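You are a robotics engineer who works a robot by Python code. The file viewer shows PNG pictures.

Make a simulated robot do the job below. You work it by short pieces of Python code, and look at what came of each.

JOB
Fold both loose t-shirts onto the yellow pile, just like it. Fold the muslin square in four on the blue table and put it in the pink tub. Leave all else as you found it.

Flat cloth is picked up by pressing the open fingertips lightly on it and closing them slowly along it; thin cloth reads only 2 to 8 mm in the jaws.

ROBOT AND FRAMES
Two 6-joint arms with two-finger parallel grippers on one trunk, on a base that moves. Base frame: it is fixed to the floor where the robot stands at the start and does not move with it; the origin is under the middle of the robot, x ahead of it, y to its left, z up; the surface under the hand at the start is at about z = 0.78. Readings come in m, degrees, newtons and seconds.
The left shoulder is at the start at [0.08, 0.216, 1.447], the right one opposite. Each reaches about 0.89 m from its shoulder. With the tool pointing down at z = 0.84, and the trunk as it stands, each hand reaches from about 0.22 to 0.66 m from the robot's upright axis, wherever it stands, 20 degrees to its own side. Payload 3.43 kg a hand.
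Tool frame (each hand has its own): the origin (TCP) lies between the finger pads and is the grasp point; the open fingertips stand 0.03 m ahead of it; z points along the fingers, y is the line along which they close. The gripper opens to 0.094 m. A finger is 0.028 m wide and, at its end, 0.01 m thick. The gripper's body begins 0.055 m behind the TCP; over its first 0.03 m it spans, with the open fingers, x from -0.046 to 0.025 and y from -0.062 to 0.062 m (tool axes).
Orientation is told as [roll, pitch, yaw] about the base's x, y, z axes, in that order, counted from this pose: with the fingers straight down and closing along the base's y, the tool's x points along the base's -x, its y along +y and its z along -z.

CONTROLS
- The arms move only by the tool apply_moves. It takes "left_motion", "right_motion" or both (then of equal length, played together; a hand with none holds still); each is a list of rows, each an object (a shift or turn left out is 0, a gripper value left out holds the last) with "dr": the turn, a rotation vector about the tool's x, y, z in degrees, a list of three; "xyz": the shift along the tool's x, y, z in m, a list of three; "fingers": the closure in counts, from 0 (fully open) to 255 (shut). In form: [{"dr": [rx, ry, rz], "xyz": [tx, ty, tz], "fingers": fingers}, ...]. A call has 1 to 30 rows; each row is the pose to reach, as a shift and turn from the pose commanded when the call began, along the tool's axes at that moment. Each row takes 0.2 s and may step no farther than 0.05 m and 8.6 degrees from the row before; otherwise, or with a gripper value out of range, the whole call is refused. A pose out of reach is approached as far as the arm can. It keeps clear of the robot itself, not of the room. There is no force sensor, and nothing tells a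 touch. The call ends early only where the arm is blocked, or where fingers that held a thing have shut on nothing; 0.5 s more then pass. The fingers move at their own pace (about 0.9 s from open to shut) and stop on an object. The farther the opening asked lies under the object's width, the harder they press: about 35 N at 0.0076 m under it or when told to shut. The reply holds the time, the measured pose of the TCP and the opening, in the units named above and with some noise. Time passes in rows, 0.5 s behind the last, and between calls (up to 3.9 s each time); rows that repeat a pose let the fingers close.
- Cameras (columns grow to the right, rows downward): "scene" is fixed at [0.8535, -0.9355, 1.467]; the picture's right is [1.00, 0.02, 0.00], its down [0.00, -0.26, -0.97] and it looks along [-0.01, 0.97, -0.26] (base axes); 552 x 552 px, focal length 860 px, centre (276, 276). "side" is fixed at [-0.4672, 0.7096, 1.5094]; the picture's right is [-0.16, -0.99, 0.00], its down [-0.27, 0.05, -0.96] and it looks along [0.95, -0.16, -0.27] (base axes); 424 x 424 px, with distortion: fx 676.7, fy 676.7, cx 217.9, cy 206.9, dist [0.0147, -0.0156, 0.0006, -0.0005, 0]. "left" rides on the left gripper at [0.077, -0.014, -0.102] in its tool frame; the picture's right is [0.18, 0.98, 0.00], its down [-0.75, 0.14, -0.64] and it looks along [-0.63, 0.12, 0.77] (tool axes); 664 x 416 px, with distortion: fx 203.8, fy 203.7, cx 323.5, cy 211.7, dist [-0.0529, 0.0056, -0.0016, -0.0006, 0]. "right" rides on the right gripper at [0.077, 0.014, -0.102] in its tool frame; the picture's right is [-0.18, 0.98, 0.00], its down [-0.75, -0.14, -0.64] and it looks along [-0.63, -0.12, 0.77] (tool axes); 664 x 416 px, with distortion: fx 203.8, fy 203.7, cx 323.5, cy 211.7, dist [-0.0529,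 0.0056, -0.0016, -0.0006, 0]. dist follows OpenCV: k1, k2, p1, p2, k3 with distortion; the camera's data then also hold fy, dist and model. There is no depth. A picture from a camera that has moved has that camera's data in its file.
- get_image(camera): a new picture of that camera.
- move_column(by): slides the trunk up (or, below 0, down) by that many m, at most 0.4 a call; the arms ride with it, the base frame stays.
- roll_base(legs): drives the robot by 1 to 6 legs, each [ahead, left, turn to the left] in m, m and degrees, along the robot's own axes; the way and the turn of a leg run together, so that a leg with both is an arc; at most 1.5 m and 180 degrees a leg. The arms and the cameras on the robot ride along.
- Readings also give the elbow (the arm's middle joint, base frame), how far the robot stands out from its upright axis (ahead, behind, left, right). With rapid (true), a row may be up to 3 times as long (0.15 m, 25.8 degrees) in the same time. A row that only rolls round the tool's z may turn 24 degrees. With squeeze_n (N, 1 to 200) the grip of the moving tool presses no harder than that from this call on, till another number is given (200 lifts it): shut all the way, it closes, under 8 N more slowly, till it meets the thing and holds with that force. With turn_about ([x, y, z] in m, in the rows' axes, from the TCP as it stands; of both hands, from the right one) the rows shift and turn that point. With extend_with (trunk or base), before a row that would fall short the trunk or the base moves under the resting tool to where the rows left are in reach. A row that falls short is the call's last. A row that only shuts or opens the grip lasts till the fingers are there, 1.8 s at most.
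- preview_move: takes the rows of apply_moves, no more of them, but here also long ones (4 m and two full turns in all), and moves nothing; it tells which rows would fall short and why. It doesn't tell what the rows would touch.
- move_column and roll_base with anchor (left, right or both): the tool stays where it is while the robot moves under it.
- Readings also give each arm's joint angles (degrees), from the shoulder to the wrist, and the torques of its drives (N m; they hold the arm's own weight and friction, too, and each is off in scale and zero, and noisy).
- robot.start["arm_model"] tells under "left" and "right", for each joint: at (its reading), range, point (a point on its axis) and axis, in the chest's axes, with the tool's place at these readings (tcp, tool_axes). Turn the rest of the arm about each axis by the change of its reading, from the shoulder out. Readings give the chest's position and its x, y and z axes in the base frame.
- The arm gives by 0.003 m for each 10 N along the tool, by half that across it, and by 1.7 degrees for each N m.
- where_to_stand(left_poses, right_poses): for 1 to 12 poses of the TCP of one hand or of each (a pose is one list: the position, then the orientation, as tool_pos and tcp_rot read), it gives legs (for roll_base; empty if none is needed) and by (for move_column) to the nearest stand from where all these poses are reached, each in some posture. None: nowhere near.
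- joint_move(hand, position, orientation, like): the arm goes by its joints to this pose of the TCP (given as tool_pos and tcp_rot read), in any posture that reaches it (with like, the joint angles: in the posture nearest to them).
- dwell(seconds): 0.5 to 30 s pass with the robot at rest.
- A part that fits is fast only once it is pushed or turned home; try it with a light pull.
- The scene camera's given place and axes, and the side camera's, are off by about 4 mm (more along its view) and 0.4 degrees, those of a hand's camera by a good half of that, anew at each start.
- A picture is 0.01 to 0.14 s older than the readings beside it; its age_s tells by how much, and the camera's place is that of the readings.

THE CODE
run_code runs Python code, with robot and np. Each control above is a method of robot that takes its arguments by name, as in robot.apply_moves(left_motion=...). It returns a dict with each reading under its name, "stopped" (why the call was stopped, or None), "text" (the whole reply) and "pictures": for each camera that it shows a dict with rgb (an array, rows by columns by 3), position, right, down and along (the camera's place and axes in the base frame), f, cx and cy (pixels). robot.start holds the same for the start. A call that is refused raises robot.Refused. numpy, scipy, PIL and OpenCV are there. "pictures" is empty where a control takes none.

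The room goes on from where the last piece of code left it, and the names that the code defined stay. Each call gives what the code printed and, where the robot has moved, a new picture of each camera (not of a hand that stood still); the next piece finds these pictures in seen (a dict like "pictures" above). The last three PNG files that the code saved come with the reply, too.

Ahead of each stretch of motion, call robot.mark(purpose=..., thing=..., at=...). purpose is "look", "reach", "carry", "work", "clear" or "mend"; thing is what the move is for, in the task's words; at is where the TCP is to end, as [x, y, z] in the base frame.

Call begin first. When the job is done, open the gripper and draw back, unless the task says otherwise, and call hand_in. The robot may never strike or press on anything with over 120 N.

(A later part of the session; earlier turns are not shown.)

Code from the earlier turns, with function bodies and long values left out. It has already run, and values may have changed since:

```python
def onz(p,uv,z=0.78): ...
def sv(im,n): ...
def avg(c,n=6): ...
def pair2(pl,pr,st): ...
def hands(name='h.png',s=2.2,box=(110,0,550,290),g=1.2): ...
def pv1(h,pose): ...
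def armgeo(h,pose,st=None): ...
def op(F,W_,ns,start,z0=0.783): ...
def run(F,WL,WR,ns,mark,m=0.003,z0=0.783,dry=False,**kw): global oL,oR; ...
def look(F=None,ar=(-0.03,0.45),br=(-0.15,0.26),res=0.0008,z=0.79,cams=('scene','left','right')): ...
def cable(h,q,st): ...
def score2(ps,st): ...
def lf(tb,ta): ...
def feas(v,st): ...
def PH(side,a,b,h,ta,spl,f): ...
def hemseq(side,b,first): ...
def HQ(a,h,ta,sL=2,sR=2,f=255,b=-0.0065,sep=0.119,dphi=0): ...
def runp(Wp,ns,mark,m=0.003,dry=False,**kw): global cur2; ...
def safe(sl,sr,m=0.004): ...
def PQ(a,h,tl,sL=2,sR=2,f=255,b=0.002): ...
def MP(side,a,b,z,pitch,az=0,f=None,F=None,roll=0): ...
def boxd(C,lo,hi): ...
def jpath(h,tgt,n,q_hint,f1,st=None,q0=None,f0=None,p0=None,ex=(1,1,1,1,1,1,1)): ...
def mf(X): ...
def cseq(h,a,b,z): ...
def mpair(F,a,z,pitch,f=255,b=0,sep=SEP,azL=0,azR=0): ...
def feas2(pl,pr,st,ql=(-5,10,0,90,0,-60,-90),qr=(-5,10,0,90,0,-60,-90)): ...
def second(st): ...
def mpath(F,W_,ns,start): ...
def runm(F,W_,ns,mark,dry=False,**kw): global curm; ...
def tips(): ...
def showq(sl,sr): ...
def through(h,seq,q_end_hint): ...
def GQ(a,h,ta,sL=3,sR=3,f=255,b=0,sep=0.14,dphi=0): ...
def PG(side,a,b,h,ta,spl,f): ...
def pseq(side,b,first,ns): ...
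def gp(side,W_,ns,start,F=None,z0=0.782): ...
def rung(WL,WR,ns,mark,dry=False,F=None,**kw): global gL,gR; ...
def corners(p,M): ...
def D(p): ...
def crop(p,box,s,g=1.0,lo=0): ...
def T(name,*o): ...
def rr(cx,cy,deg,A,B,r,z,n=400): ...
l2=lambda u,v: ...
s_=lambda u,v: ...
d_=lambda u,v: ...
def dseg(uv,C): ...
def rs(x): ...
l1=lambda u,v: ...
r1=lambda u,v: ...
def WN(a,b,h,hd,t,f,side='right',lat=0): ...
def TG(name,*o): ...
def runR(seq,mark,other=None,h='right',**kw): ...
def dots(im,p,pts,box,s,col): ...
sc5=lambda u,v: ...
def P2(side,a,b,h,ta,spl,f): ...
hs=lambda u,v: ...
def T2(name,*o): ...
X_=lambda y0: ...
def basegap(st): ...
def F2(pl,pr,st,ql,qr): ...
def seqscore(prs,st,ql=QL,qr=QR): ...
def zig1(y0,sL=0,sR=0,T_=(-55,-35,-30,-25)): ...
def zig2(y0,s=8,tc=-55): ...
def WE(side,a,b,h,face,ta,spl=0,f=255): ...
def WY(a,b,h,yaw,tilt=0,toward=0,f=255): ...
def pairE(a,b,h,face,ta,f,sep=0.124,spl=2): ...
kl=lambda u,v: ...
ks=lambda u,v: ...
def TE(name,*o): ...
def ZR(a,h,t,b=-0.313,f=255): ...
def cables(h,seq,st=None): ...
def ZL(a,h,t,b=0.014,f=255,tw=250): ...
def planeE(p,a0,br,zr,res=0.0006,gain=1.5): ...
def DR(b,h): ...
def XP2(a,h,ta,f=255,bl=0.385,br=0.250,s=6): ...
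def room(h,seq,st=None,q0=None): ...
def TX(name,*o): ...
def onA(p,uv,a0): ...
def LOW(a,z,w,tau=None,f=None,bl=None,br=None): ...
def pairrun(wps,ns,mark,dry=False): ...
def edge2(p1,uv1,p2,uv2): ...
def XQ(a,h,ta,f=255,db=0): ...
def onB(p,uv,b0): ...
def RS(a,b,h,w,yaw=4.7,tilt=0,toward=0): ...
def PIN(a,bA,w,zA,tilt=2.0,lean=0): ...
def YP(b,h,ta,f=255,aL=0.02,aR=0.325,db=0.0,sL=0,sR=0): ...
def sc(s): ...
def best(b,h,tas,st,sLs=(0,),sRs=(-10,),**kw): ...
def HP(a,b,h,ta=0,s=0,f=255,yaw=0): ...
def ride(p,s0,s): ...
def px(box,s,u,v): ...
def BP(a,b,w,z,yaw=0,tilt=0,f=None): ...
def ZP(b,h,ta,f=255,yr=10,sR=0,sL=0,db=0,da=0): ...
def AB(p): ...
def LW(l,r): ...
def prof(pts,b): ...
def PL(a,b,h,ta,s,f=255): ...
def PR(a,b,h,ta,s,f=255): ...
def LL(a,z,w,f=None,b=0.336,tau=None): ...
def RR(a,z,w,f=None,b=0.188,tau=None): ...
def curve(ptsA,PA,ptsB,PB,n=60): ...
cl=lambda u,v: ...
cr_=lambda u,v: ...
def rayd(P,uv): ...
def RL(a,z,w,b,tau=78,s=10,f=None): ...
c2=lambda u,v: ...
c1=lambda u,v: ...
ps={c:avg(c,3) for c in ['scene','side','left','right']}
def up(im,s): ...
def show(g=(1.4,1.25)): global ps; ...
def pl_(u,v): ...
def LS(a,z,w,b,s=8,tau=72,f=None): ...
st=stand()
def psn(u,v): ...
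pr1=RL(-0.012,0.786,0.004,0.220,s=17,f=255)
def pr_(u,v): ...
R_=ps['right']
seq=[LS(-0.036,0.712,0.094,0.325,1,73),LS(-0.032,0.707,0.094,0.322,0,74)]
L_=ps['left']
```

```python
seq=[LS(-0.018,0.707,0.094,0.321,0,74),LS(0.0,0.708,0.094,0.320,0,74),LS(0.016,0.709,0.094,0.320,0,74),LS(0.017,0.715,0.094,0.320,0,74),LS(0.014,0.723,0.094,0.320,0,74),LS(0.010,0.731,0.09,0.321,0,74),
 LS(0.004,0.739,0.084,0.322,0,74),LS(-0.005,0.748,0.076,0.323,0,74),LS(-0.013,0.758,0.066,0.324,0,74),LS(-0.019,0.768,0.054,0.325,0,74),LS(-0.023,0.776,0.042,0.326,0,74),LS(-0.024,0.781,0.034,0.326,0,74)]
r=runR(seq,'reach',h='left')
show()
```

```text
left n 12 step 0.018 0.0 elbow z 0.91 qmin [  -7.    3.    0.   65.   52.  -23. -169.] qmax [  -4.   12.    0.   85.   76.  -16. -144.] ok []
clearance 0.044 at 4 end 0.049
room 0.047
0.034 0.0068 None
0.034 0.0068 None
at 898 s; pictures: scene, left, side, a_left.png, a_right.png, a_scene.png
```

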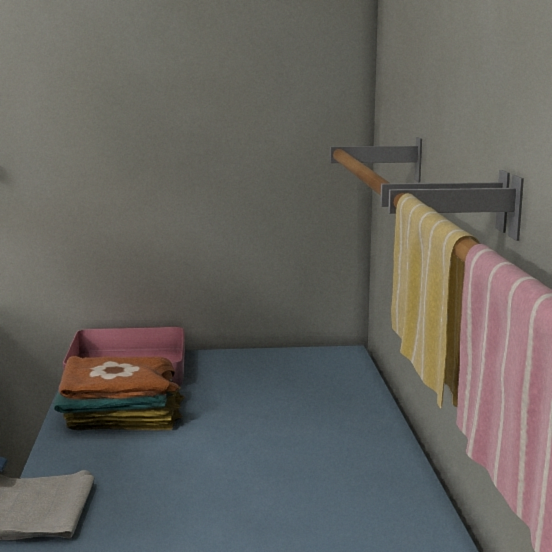

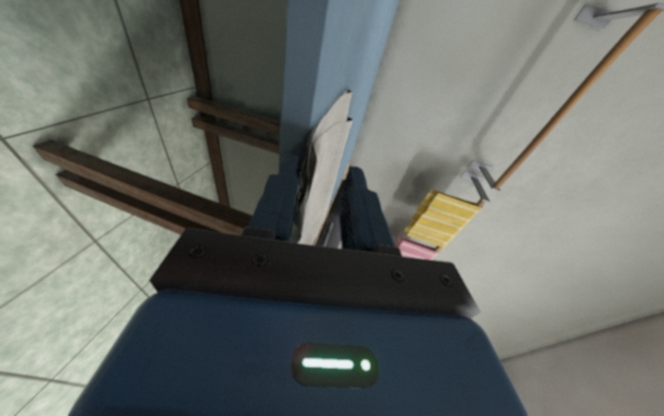

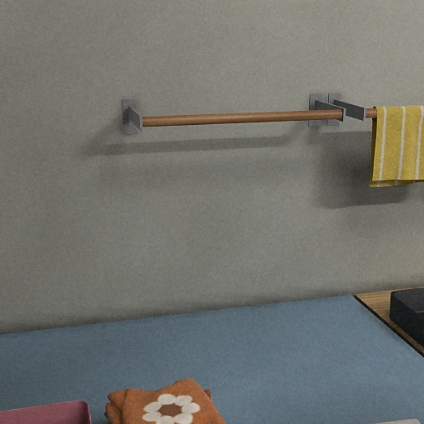

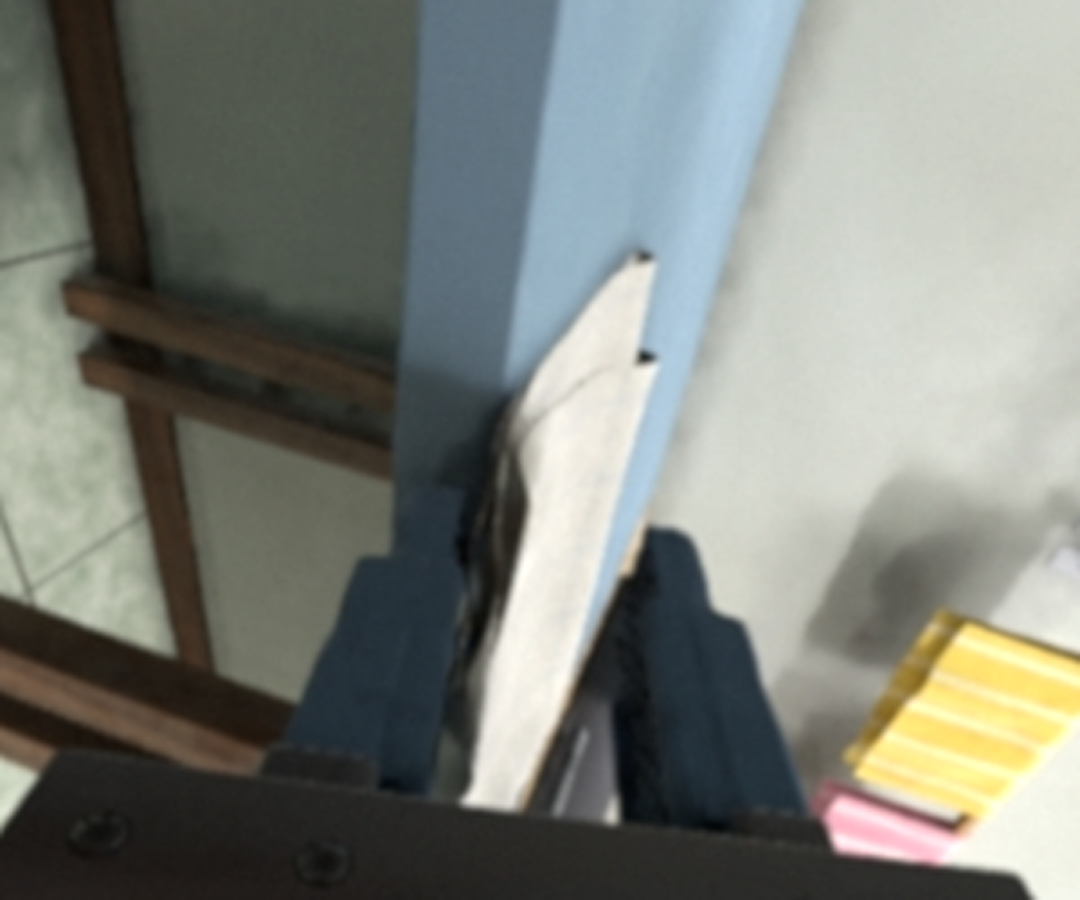

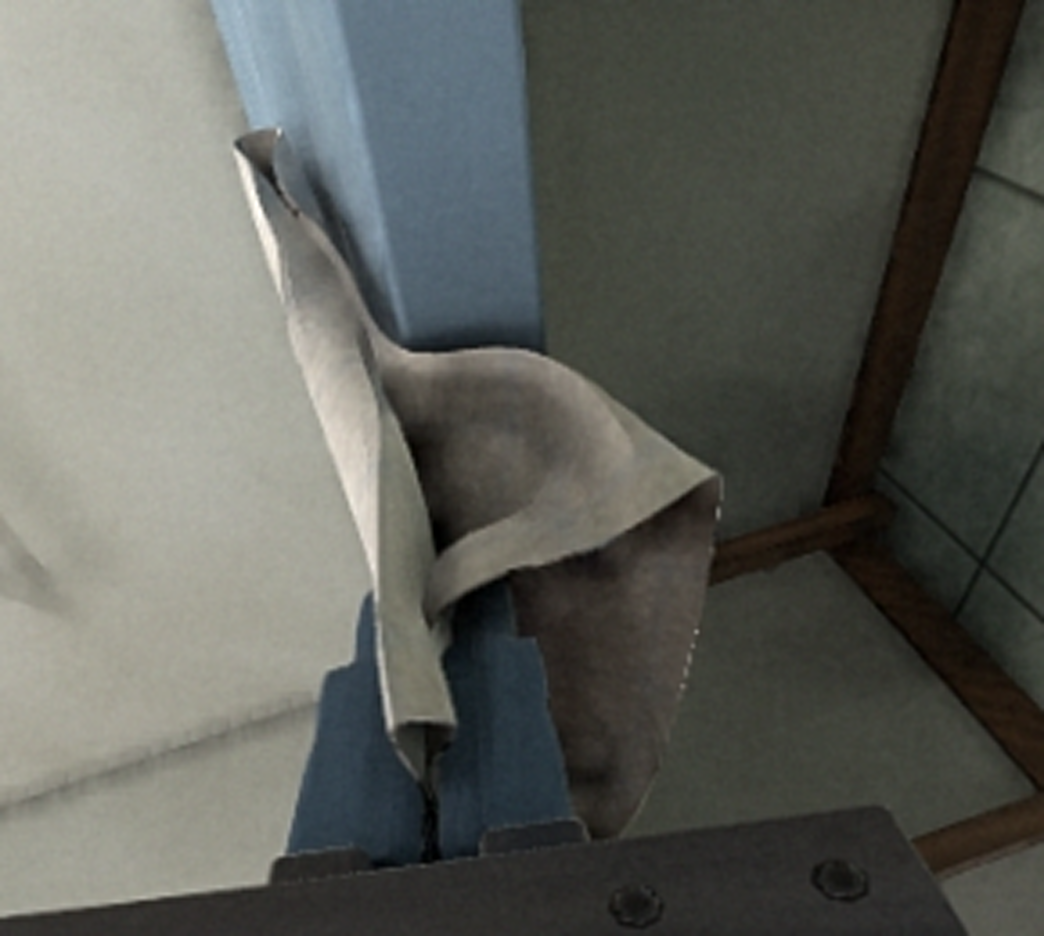

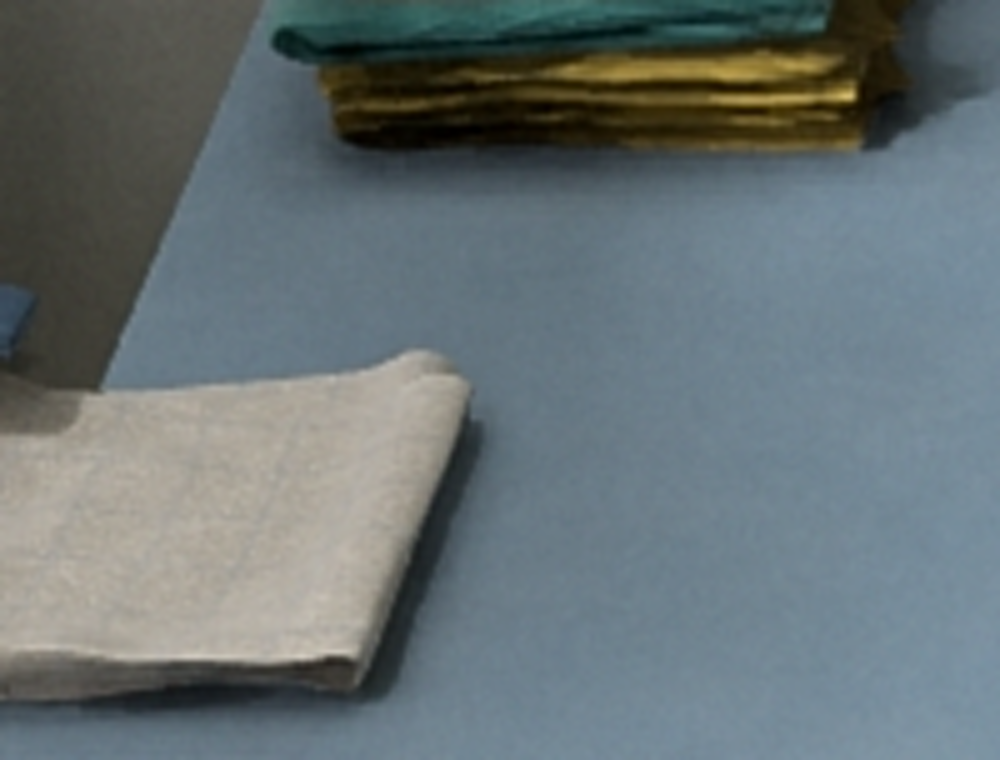

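```python
P=avg('left',10)
sv(crop(P,(270,110,360,250),7.5,2.6),'a_left.png')
L_=P
for uv in [(470,590),(487,560),(515,560),(478,700),(475,790)]:
    print(uv,[np.round(onz(L_,pl_(*uv),z)[0],3) for z in (0.786,0.792)])
```

```text
(470, 590) [array([0.373, 0.326, 0.786]), array([0.352, 0.339, 0.792])]
(487, 560) [array([0.381, 0.328, 0.786]), array([0.359, 0.341, 0.792])]
(515, 560) [array([0.405, 0.317, 0.786]), array([0.379, 0.331, 0.792])]
(478, 700) [array([0.395, 0.282, 0.786]), array([0.37 , 0.303, 0.792])]
(475, 790) [array([0.413, 0.233, 0.786]), array([0.385, 0.262, 0.792])]
at 898 s; pictures: a_left.png
```

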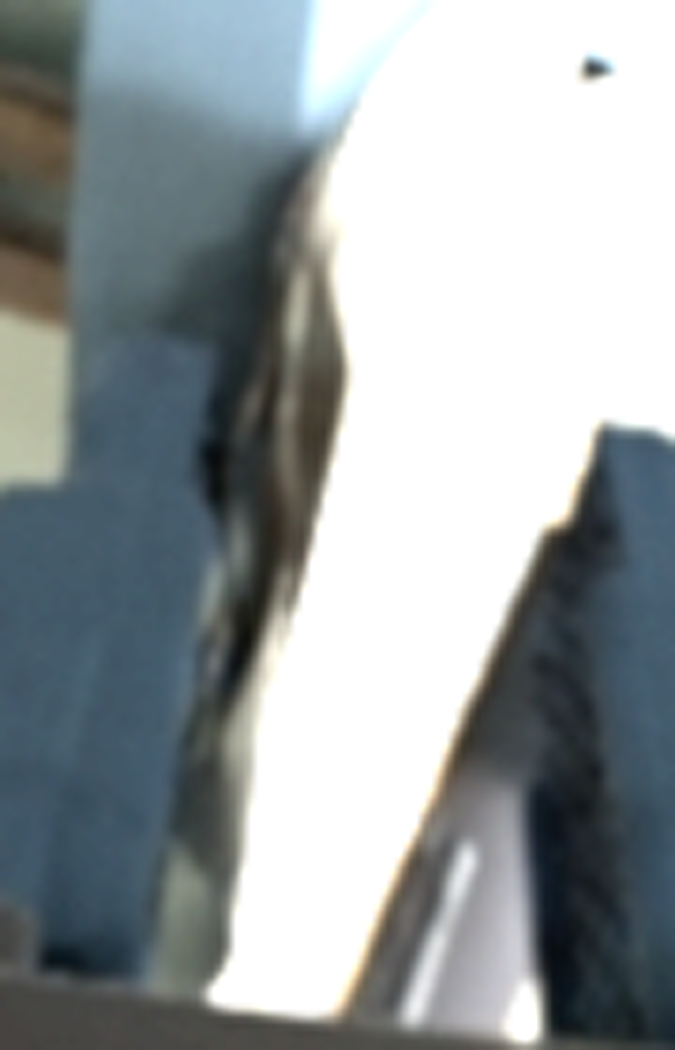

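```python
pl1=LS(-0.024,0.783,0.005,0.326,0,74,f=255)
seq=[LS(-0.024,0.782,0.02,0.326,0,74),pl1,pl1,pl1]
r=runR(seq,'work',h='left')
show()
for s in (17,10,3,0,-3):
    for b in (0.22,0.18):
        print(s,b,feas2(pl1,RL(-0.008,0.786,0.03,b,s=s),st))
```

```text
left n 4 step 0.007 0.0 elbow z 0.91 qmin [  -4.    2.    0.   83.   54.  -23. -149.] qmax [  -4.    3.    0.   84.   56.  -22. -146.] ok []
clearance 0.048 at 0 end 0.048
room 0.098
0.0065 0.0068 None
0.0065 0.0068 None
17 0.22 ok  48/ 72/ 84
17 0.18 ok  88/ 80/ 84
10 0.22 ok  35/ 65/ 87
10 0.18 ok  75/ 72/ 87
3 0.22 ok  22/ 59/ 89
3 0.18 ok  62/ 66/ 89
0 0.22 ok  16/ 57/ 89
0 0.18 ok  56/ 63/ 89
-3 0.22 ok  10/ 55/ 88
-3 0.18 ok  49/ 61/ 88
at 899 s; pictures: scene, left, side, a_left.png, a_right.png, a_scene.png
```

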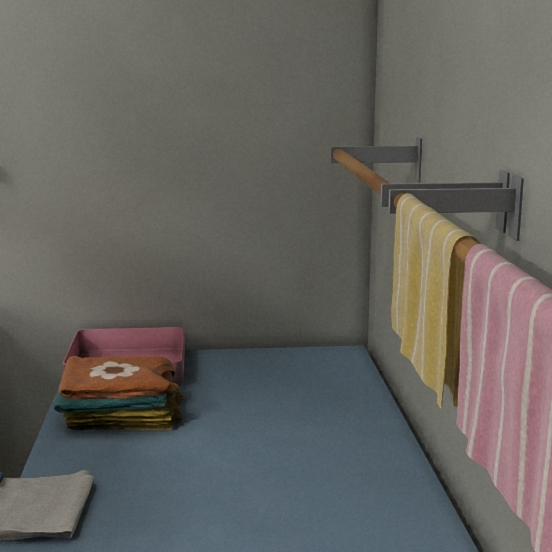

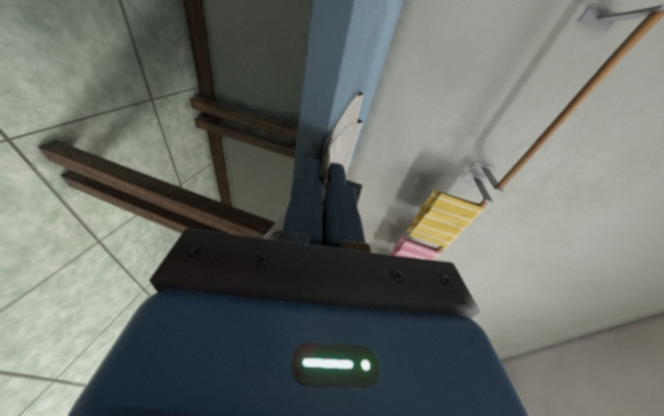

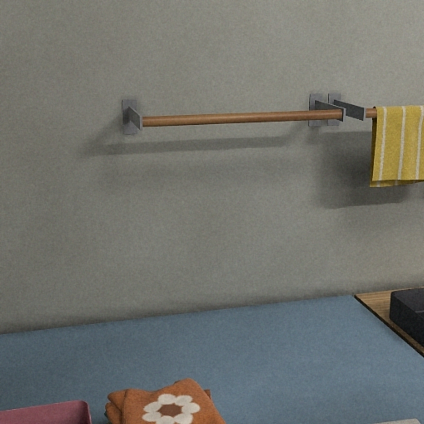

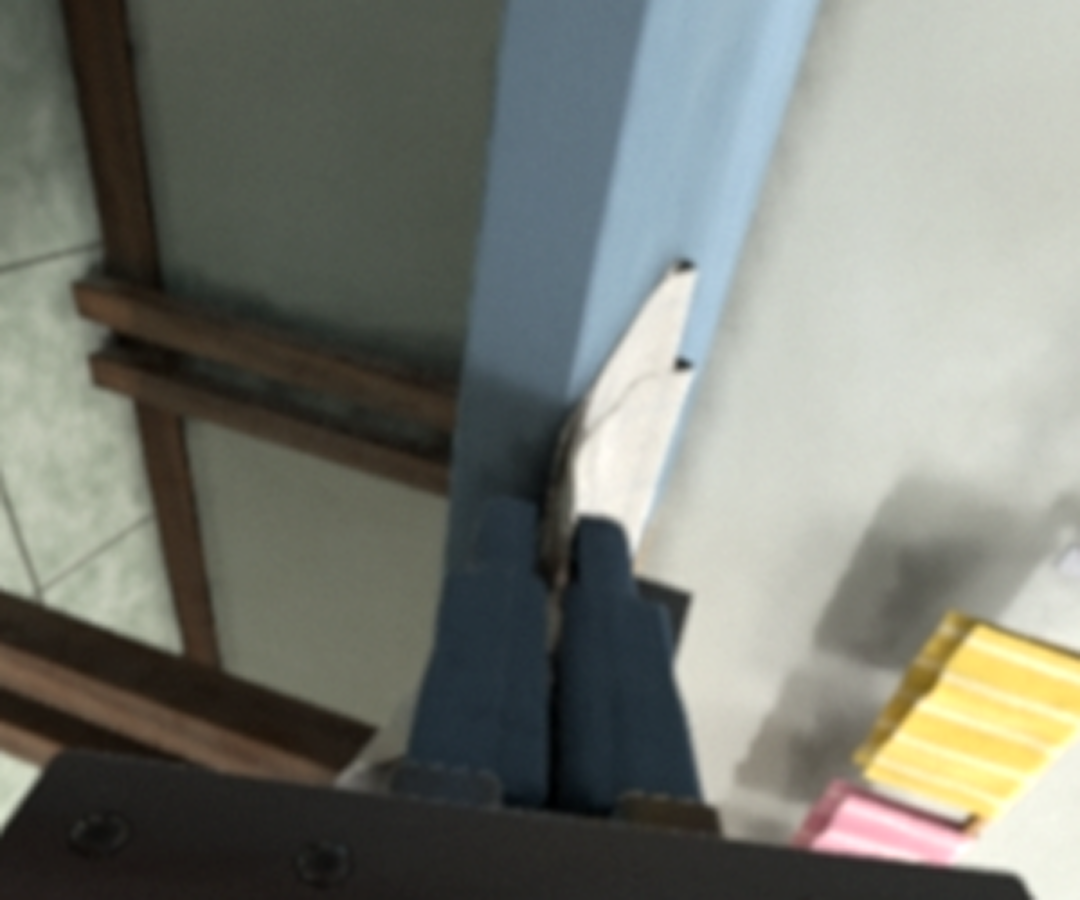

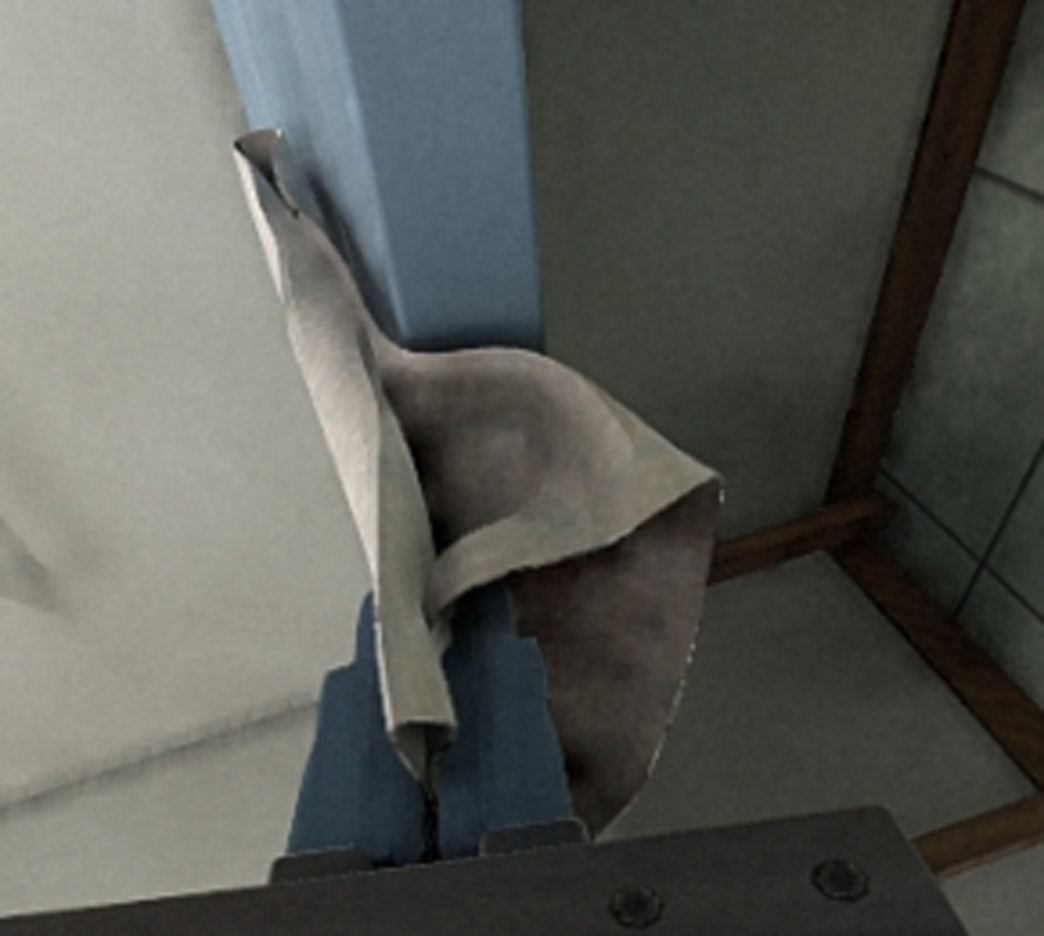

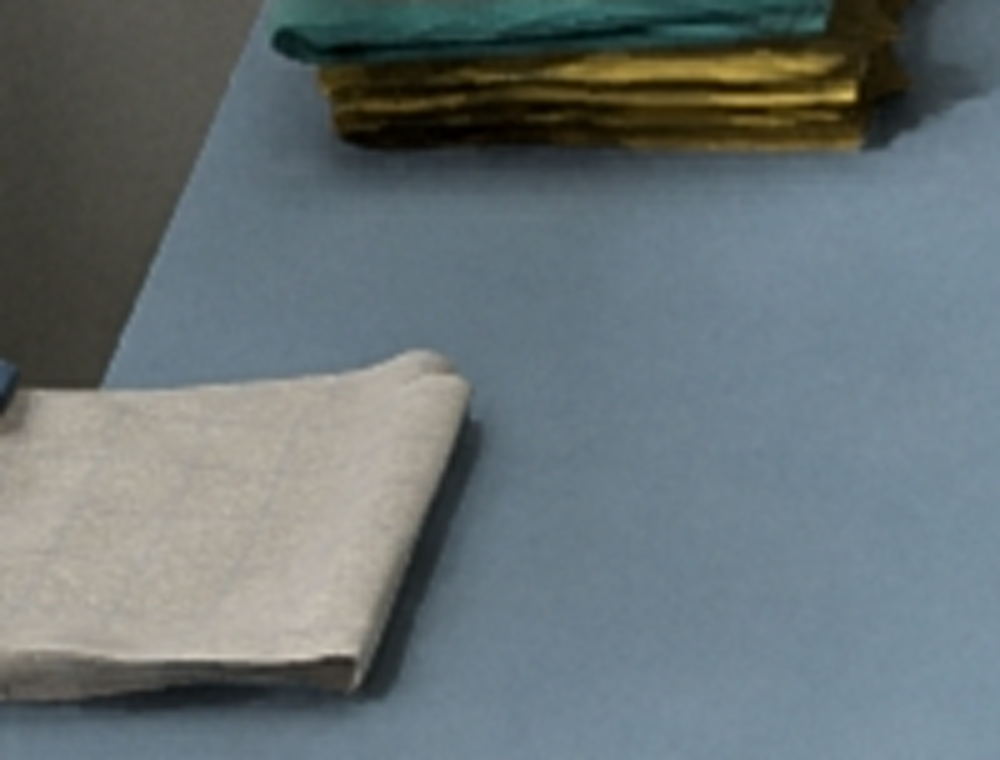

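```python
seq=[RL(-0.012,0.786,0.016,0.220,s=17),RL(-0.011,0.786,0.024,0.219,s=15),RL(-0.008,0.786,0.026,0.213,s=10),RL(-0.006,0.787,0.026,0.206,s=5),RL(-0.005,0.788,0.026,0.199,s=1),RL(-0.005,0.789,0.026,0.192,s=-2)]
for p in seq: print(feas2(pl1,p,st))
r=runR(seq,'work')
show()
```

```text
ok  47/ 70/ 87
ok  45/ 69/ 88
ok  42/ 66/ 87
ok  40/ 63/ 87
ok  39/ 62/ 87
ok  40/ 61/ 86
right n 6 step 0.006 5.0 elbow z 0.91 qmin [-39.   7.   0.  69. -80. -60.  -1.] qmax [-35.  14.   0.  76. -79. -37.   1.] ok []
clearance 0.04 at 3 end 0.04
room 0.087
0.0065 0.0258 None
0.0065 0.0258 None
at 901 s; pictures: scene, right, side, a_left.png, a_right.png, a_scene.png
```

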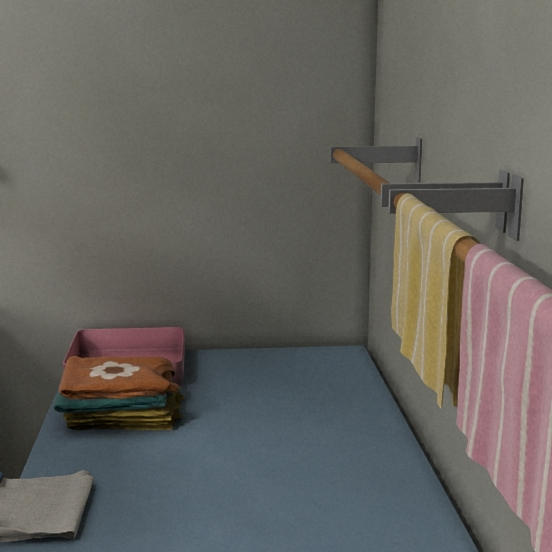

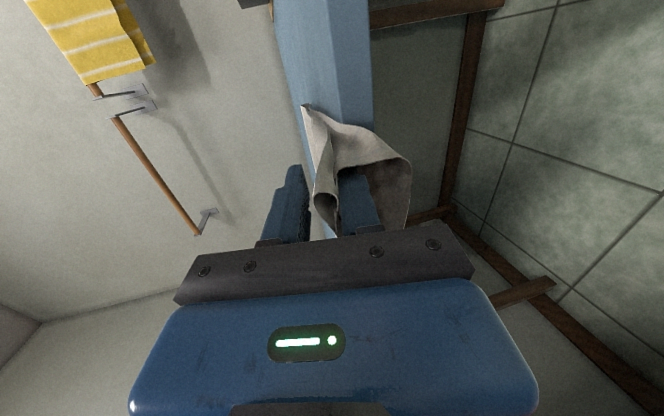

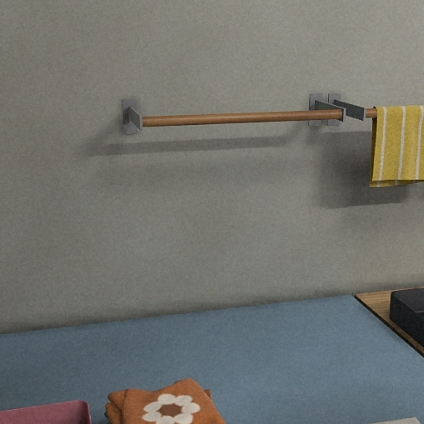

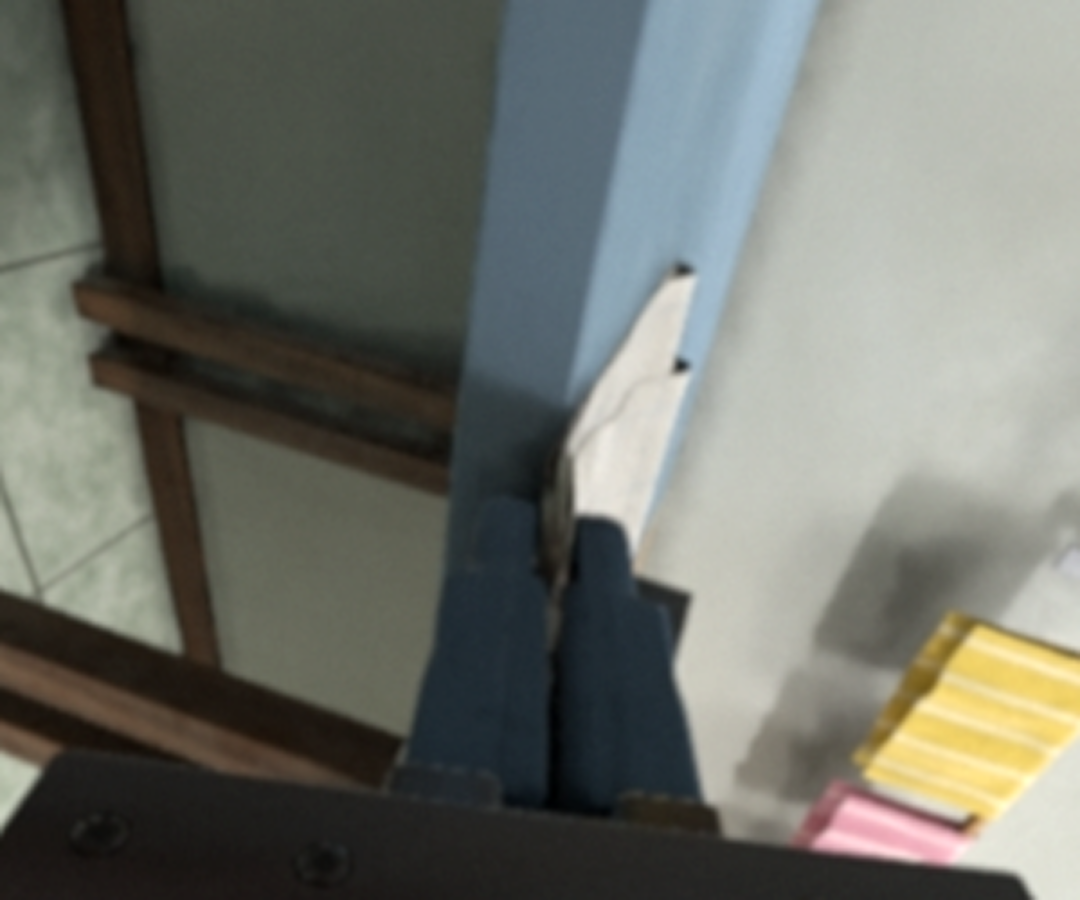

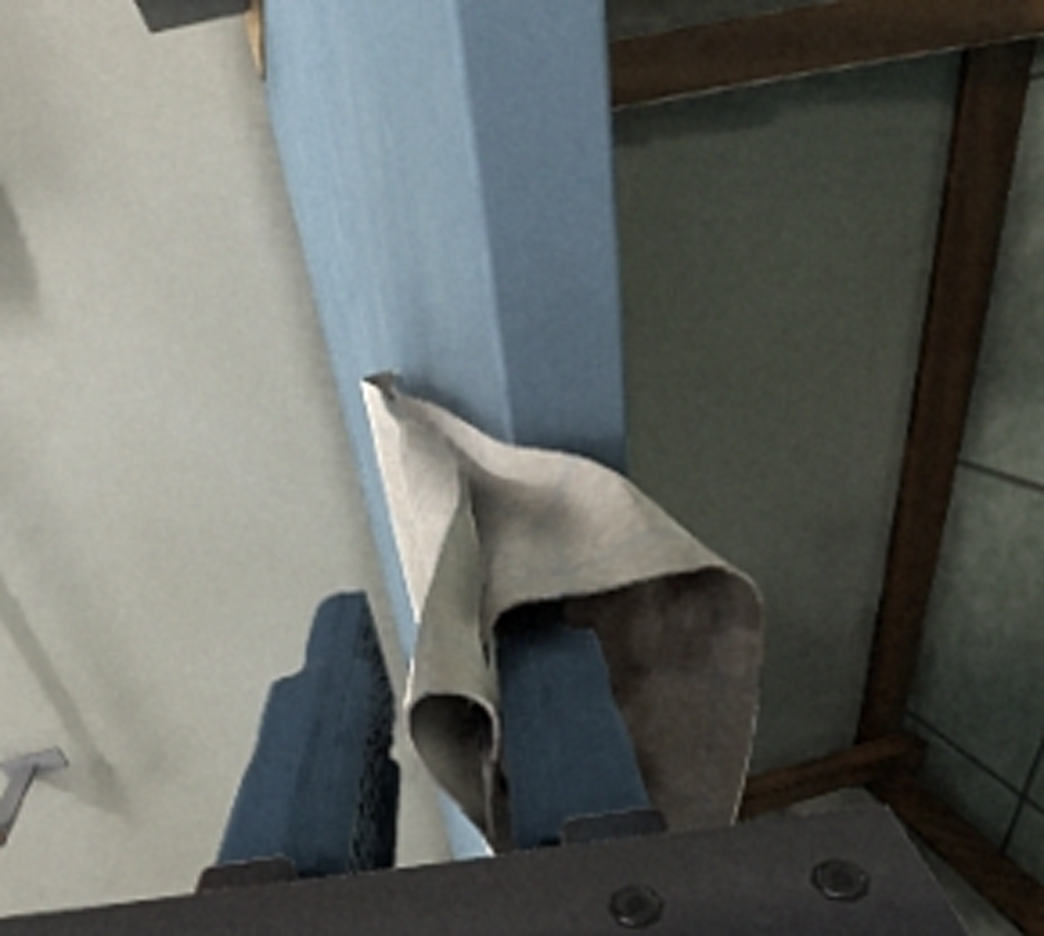

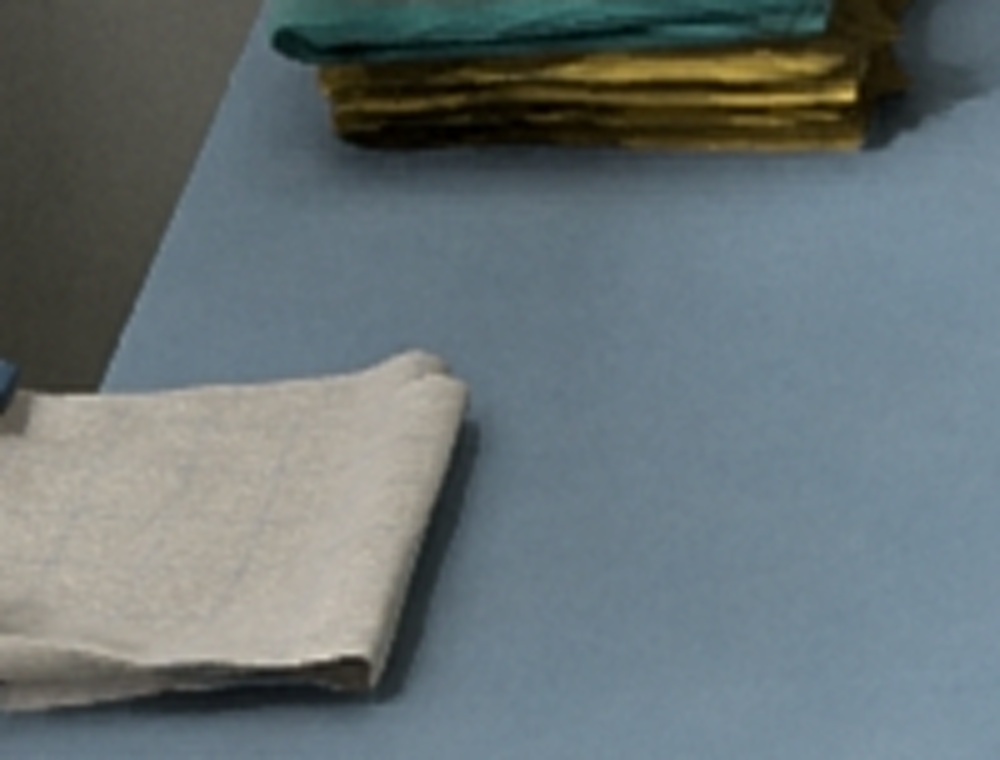

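```python
seq=[RL(-0.005,0.791,0.026,0.186,s=-3),RL(-0.004,0.793,0.026,0.179,s=-3),RL(-0.003,0.794,0.026,0.173,s=-3)]
r=runR(seq,'work')
show()
```

```text
right n 3 step 0.007 1.0 elbow z 0.92 qmin [-39.  11.   0.  70. -80. -61.  -1.] qmax [-38.  13.   0.  73. -79. -60.   0.] ok []
clearance 0.044 at 0 end 0.057
room 0.086
0.0065 0.0258 None
0.0065 0.0258 None
at 902 s; pictures: scene, right, side, a_left.png, a_right.png, a_scene.png
```

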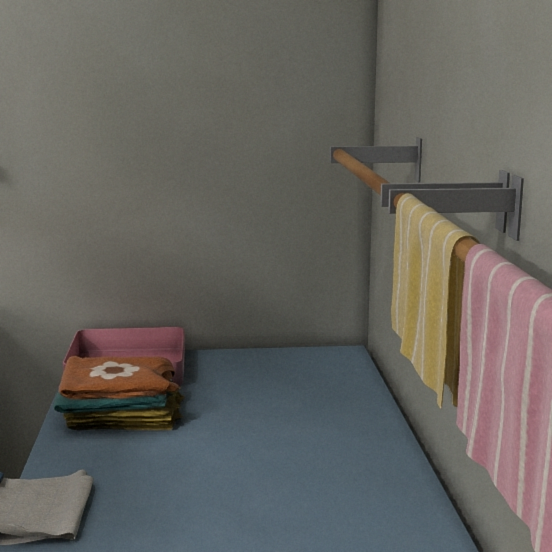

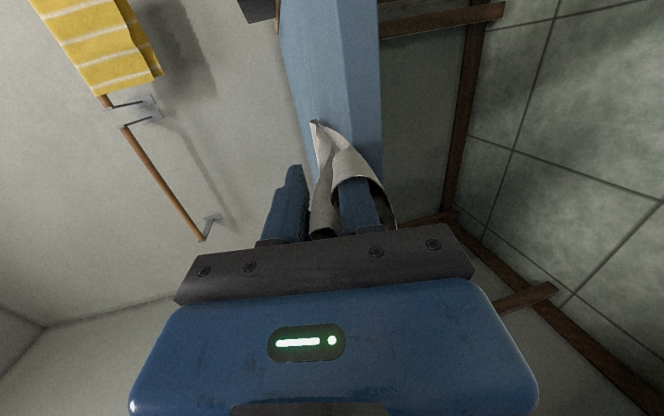

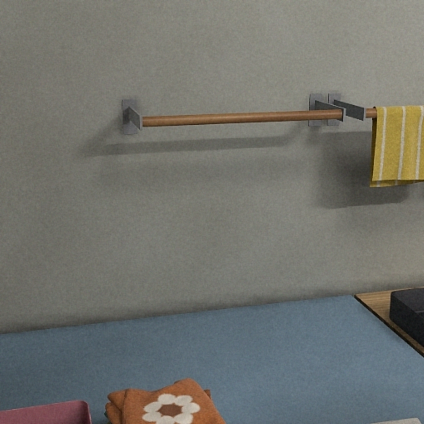

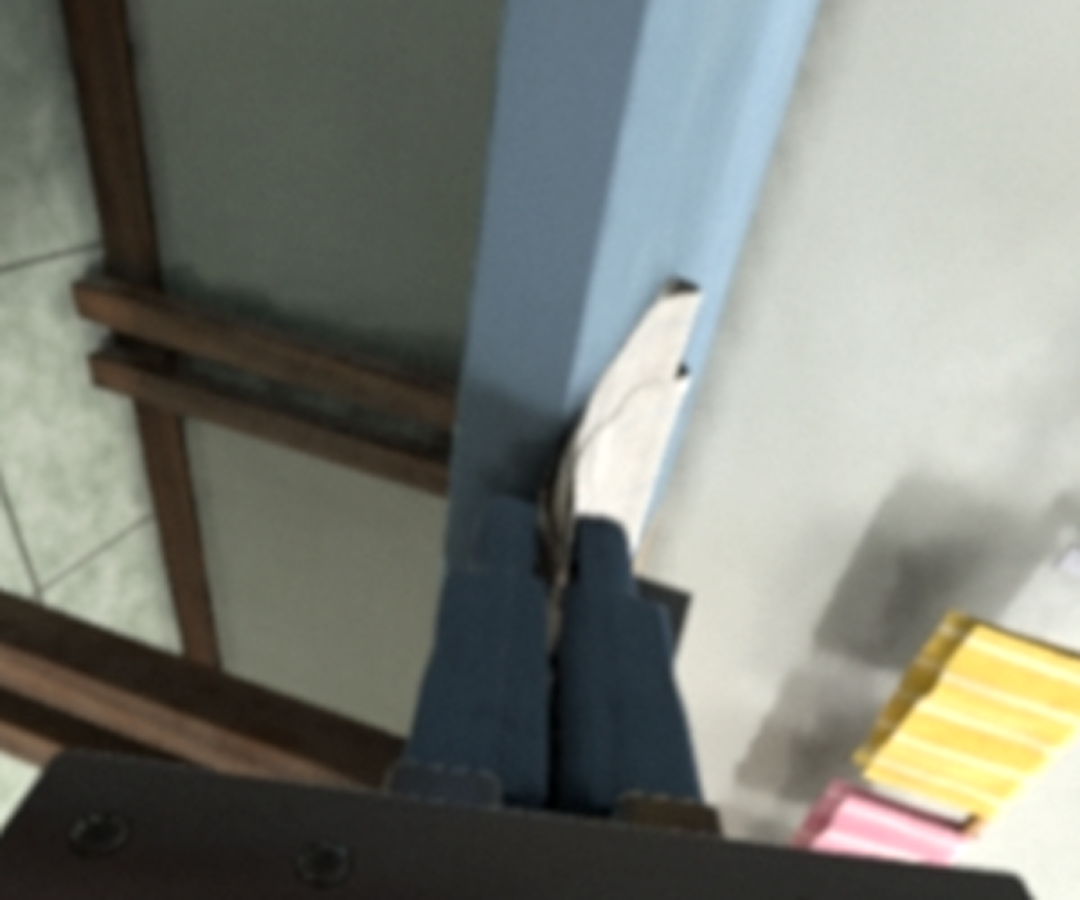

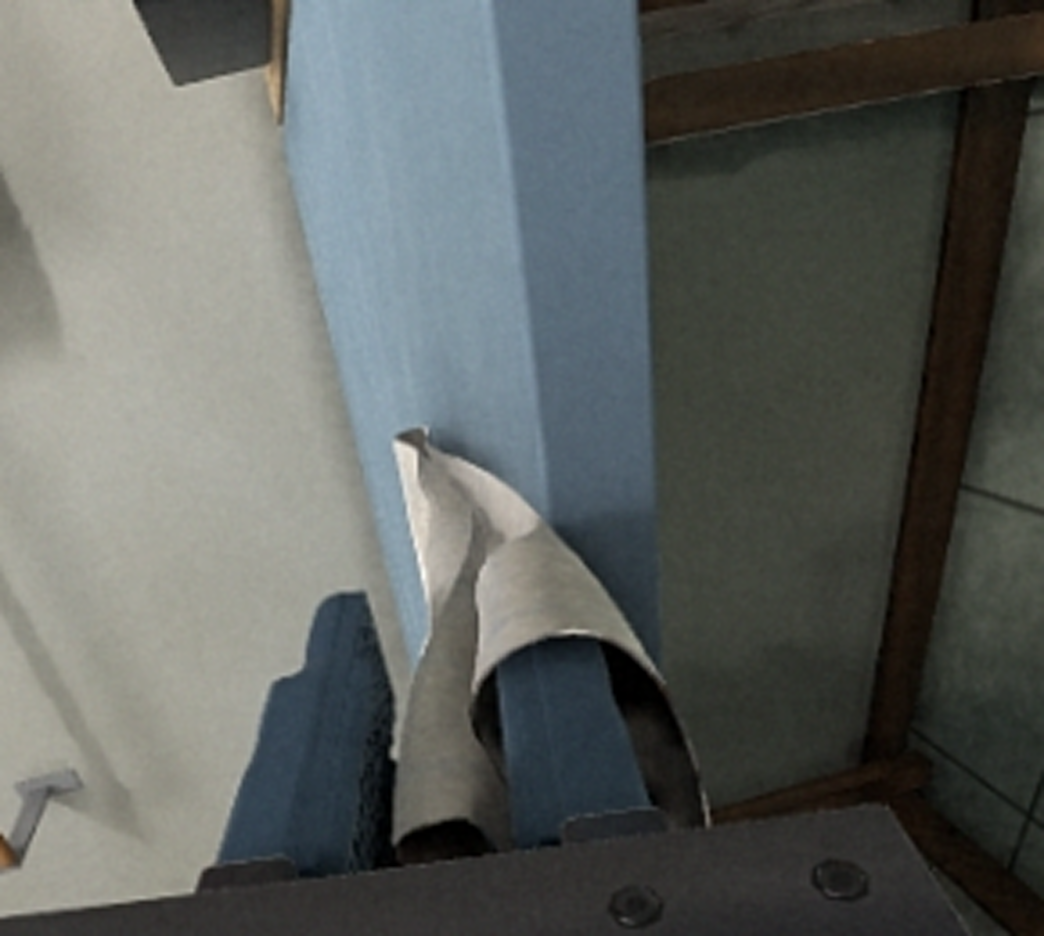

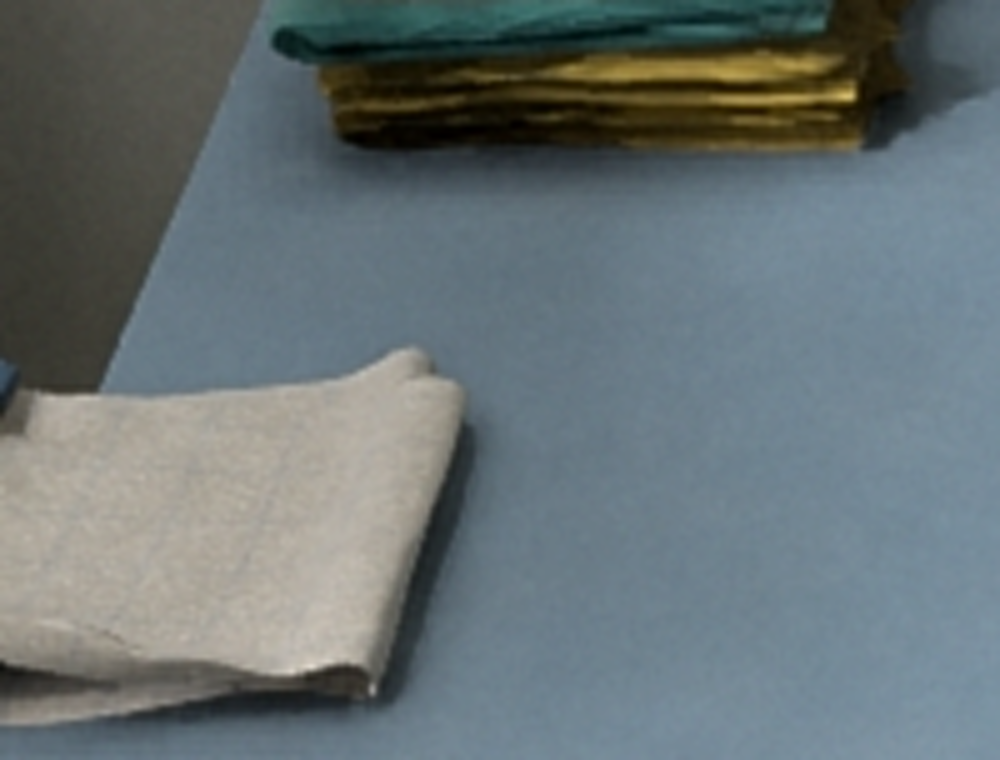

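```python
pr2=RL(-0.006,0.793,0.005,0.180,s=-2,f=255)
seq=[RL(-0.004,0.794,0.024,0.177,s=-3),RL(-0.006,0.793,0.014,0.180,s=-2),pr2,pr2,pr2]
r=runR(seq,'work')
show()
def PP(a,z,tau,da=0.012,dz=0.0,f=255,w=0.005,bl=0.326,br=0.181):
    return (LS(a,z,w,bl,0,tau,f=f), RL(a+da,z+dz,w,br,tau=tau,s=0,f=f))
wps=[PP(-0.008,0.84,70,0.014,-0.004),PP(0.05,0.915,60,0.008,-0.010),PP(0.14,0.955,52,0.002,-0.014),PP(0.185,0.945,50,0.0,-0.014),PP(0.16,0.90,54,0.004,-0.012),PP(0.10,0.845,62,0.010,-0.006),PP(0.045,0.803,70,0.010,0)]
print(pairrun(wps,[3,4,4,2,3,3,4],'work',dry=True))
```

```text
right n 5 step 0.007 1.0 elbow z 0.92 qmin [-39.  12.   0.  71. -80. -60.  -1.] qmax [-38.  12.   0.  72. -79. -60.   1.] ok []
clearance 0.051 at 2 end 0.051
room 0.087
0.0065 0.0067 None
0.0065 0.0067 None
cable 0.121 0.064
left n 23 step 0.032 2.7 elbow z 0.91 qmin [ -10.    3.    0.   54.   13.  -62. -138.] qmax [  -4.   49.    0.   97.   46.  -25. -102.] ok []
right n 23 step 0.028 2.7 elbow z 0.92 qmin [-38.  11.   0.  67. -75. -73. -52.] qmax [-17.  41.   0.  92. -30. -52.  -6.] ok []
clearance 0.052 at 0 end 0.055
room 0.027
True
at 903 s; pictures: scene, right, side, a_left.png, a_right.png, a_scene.png
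```

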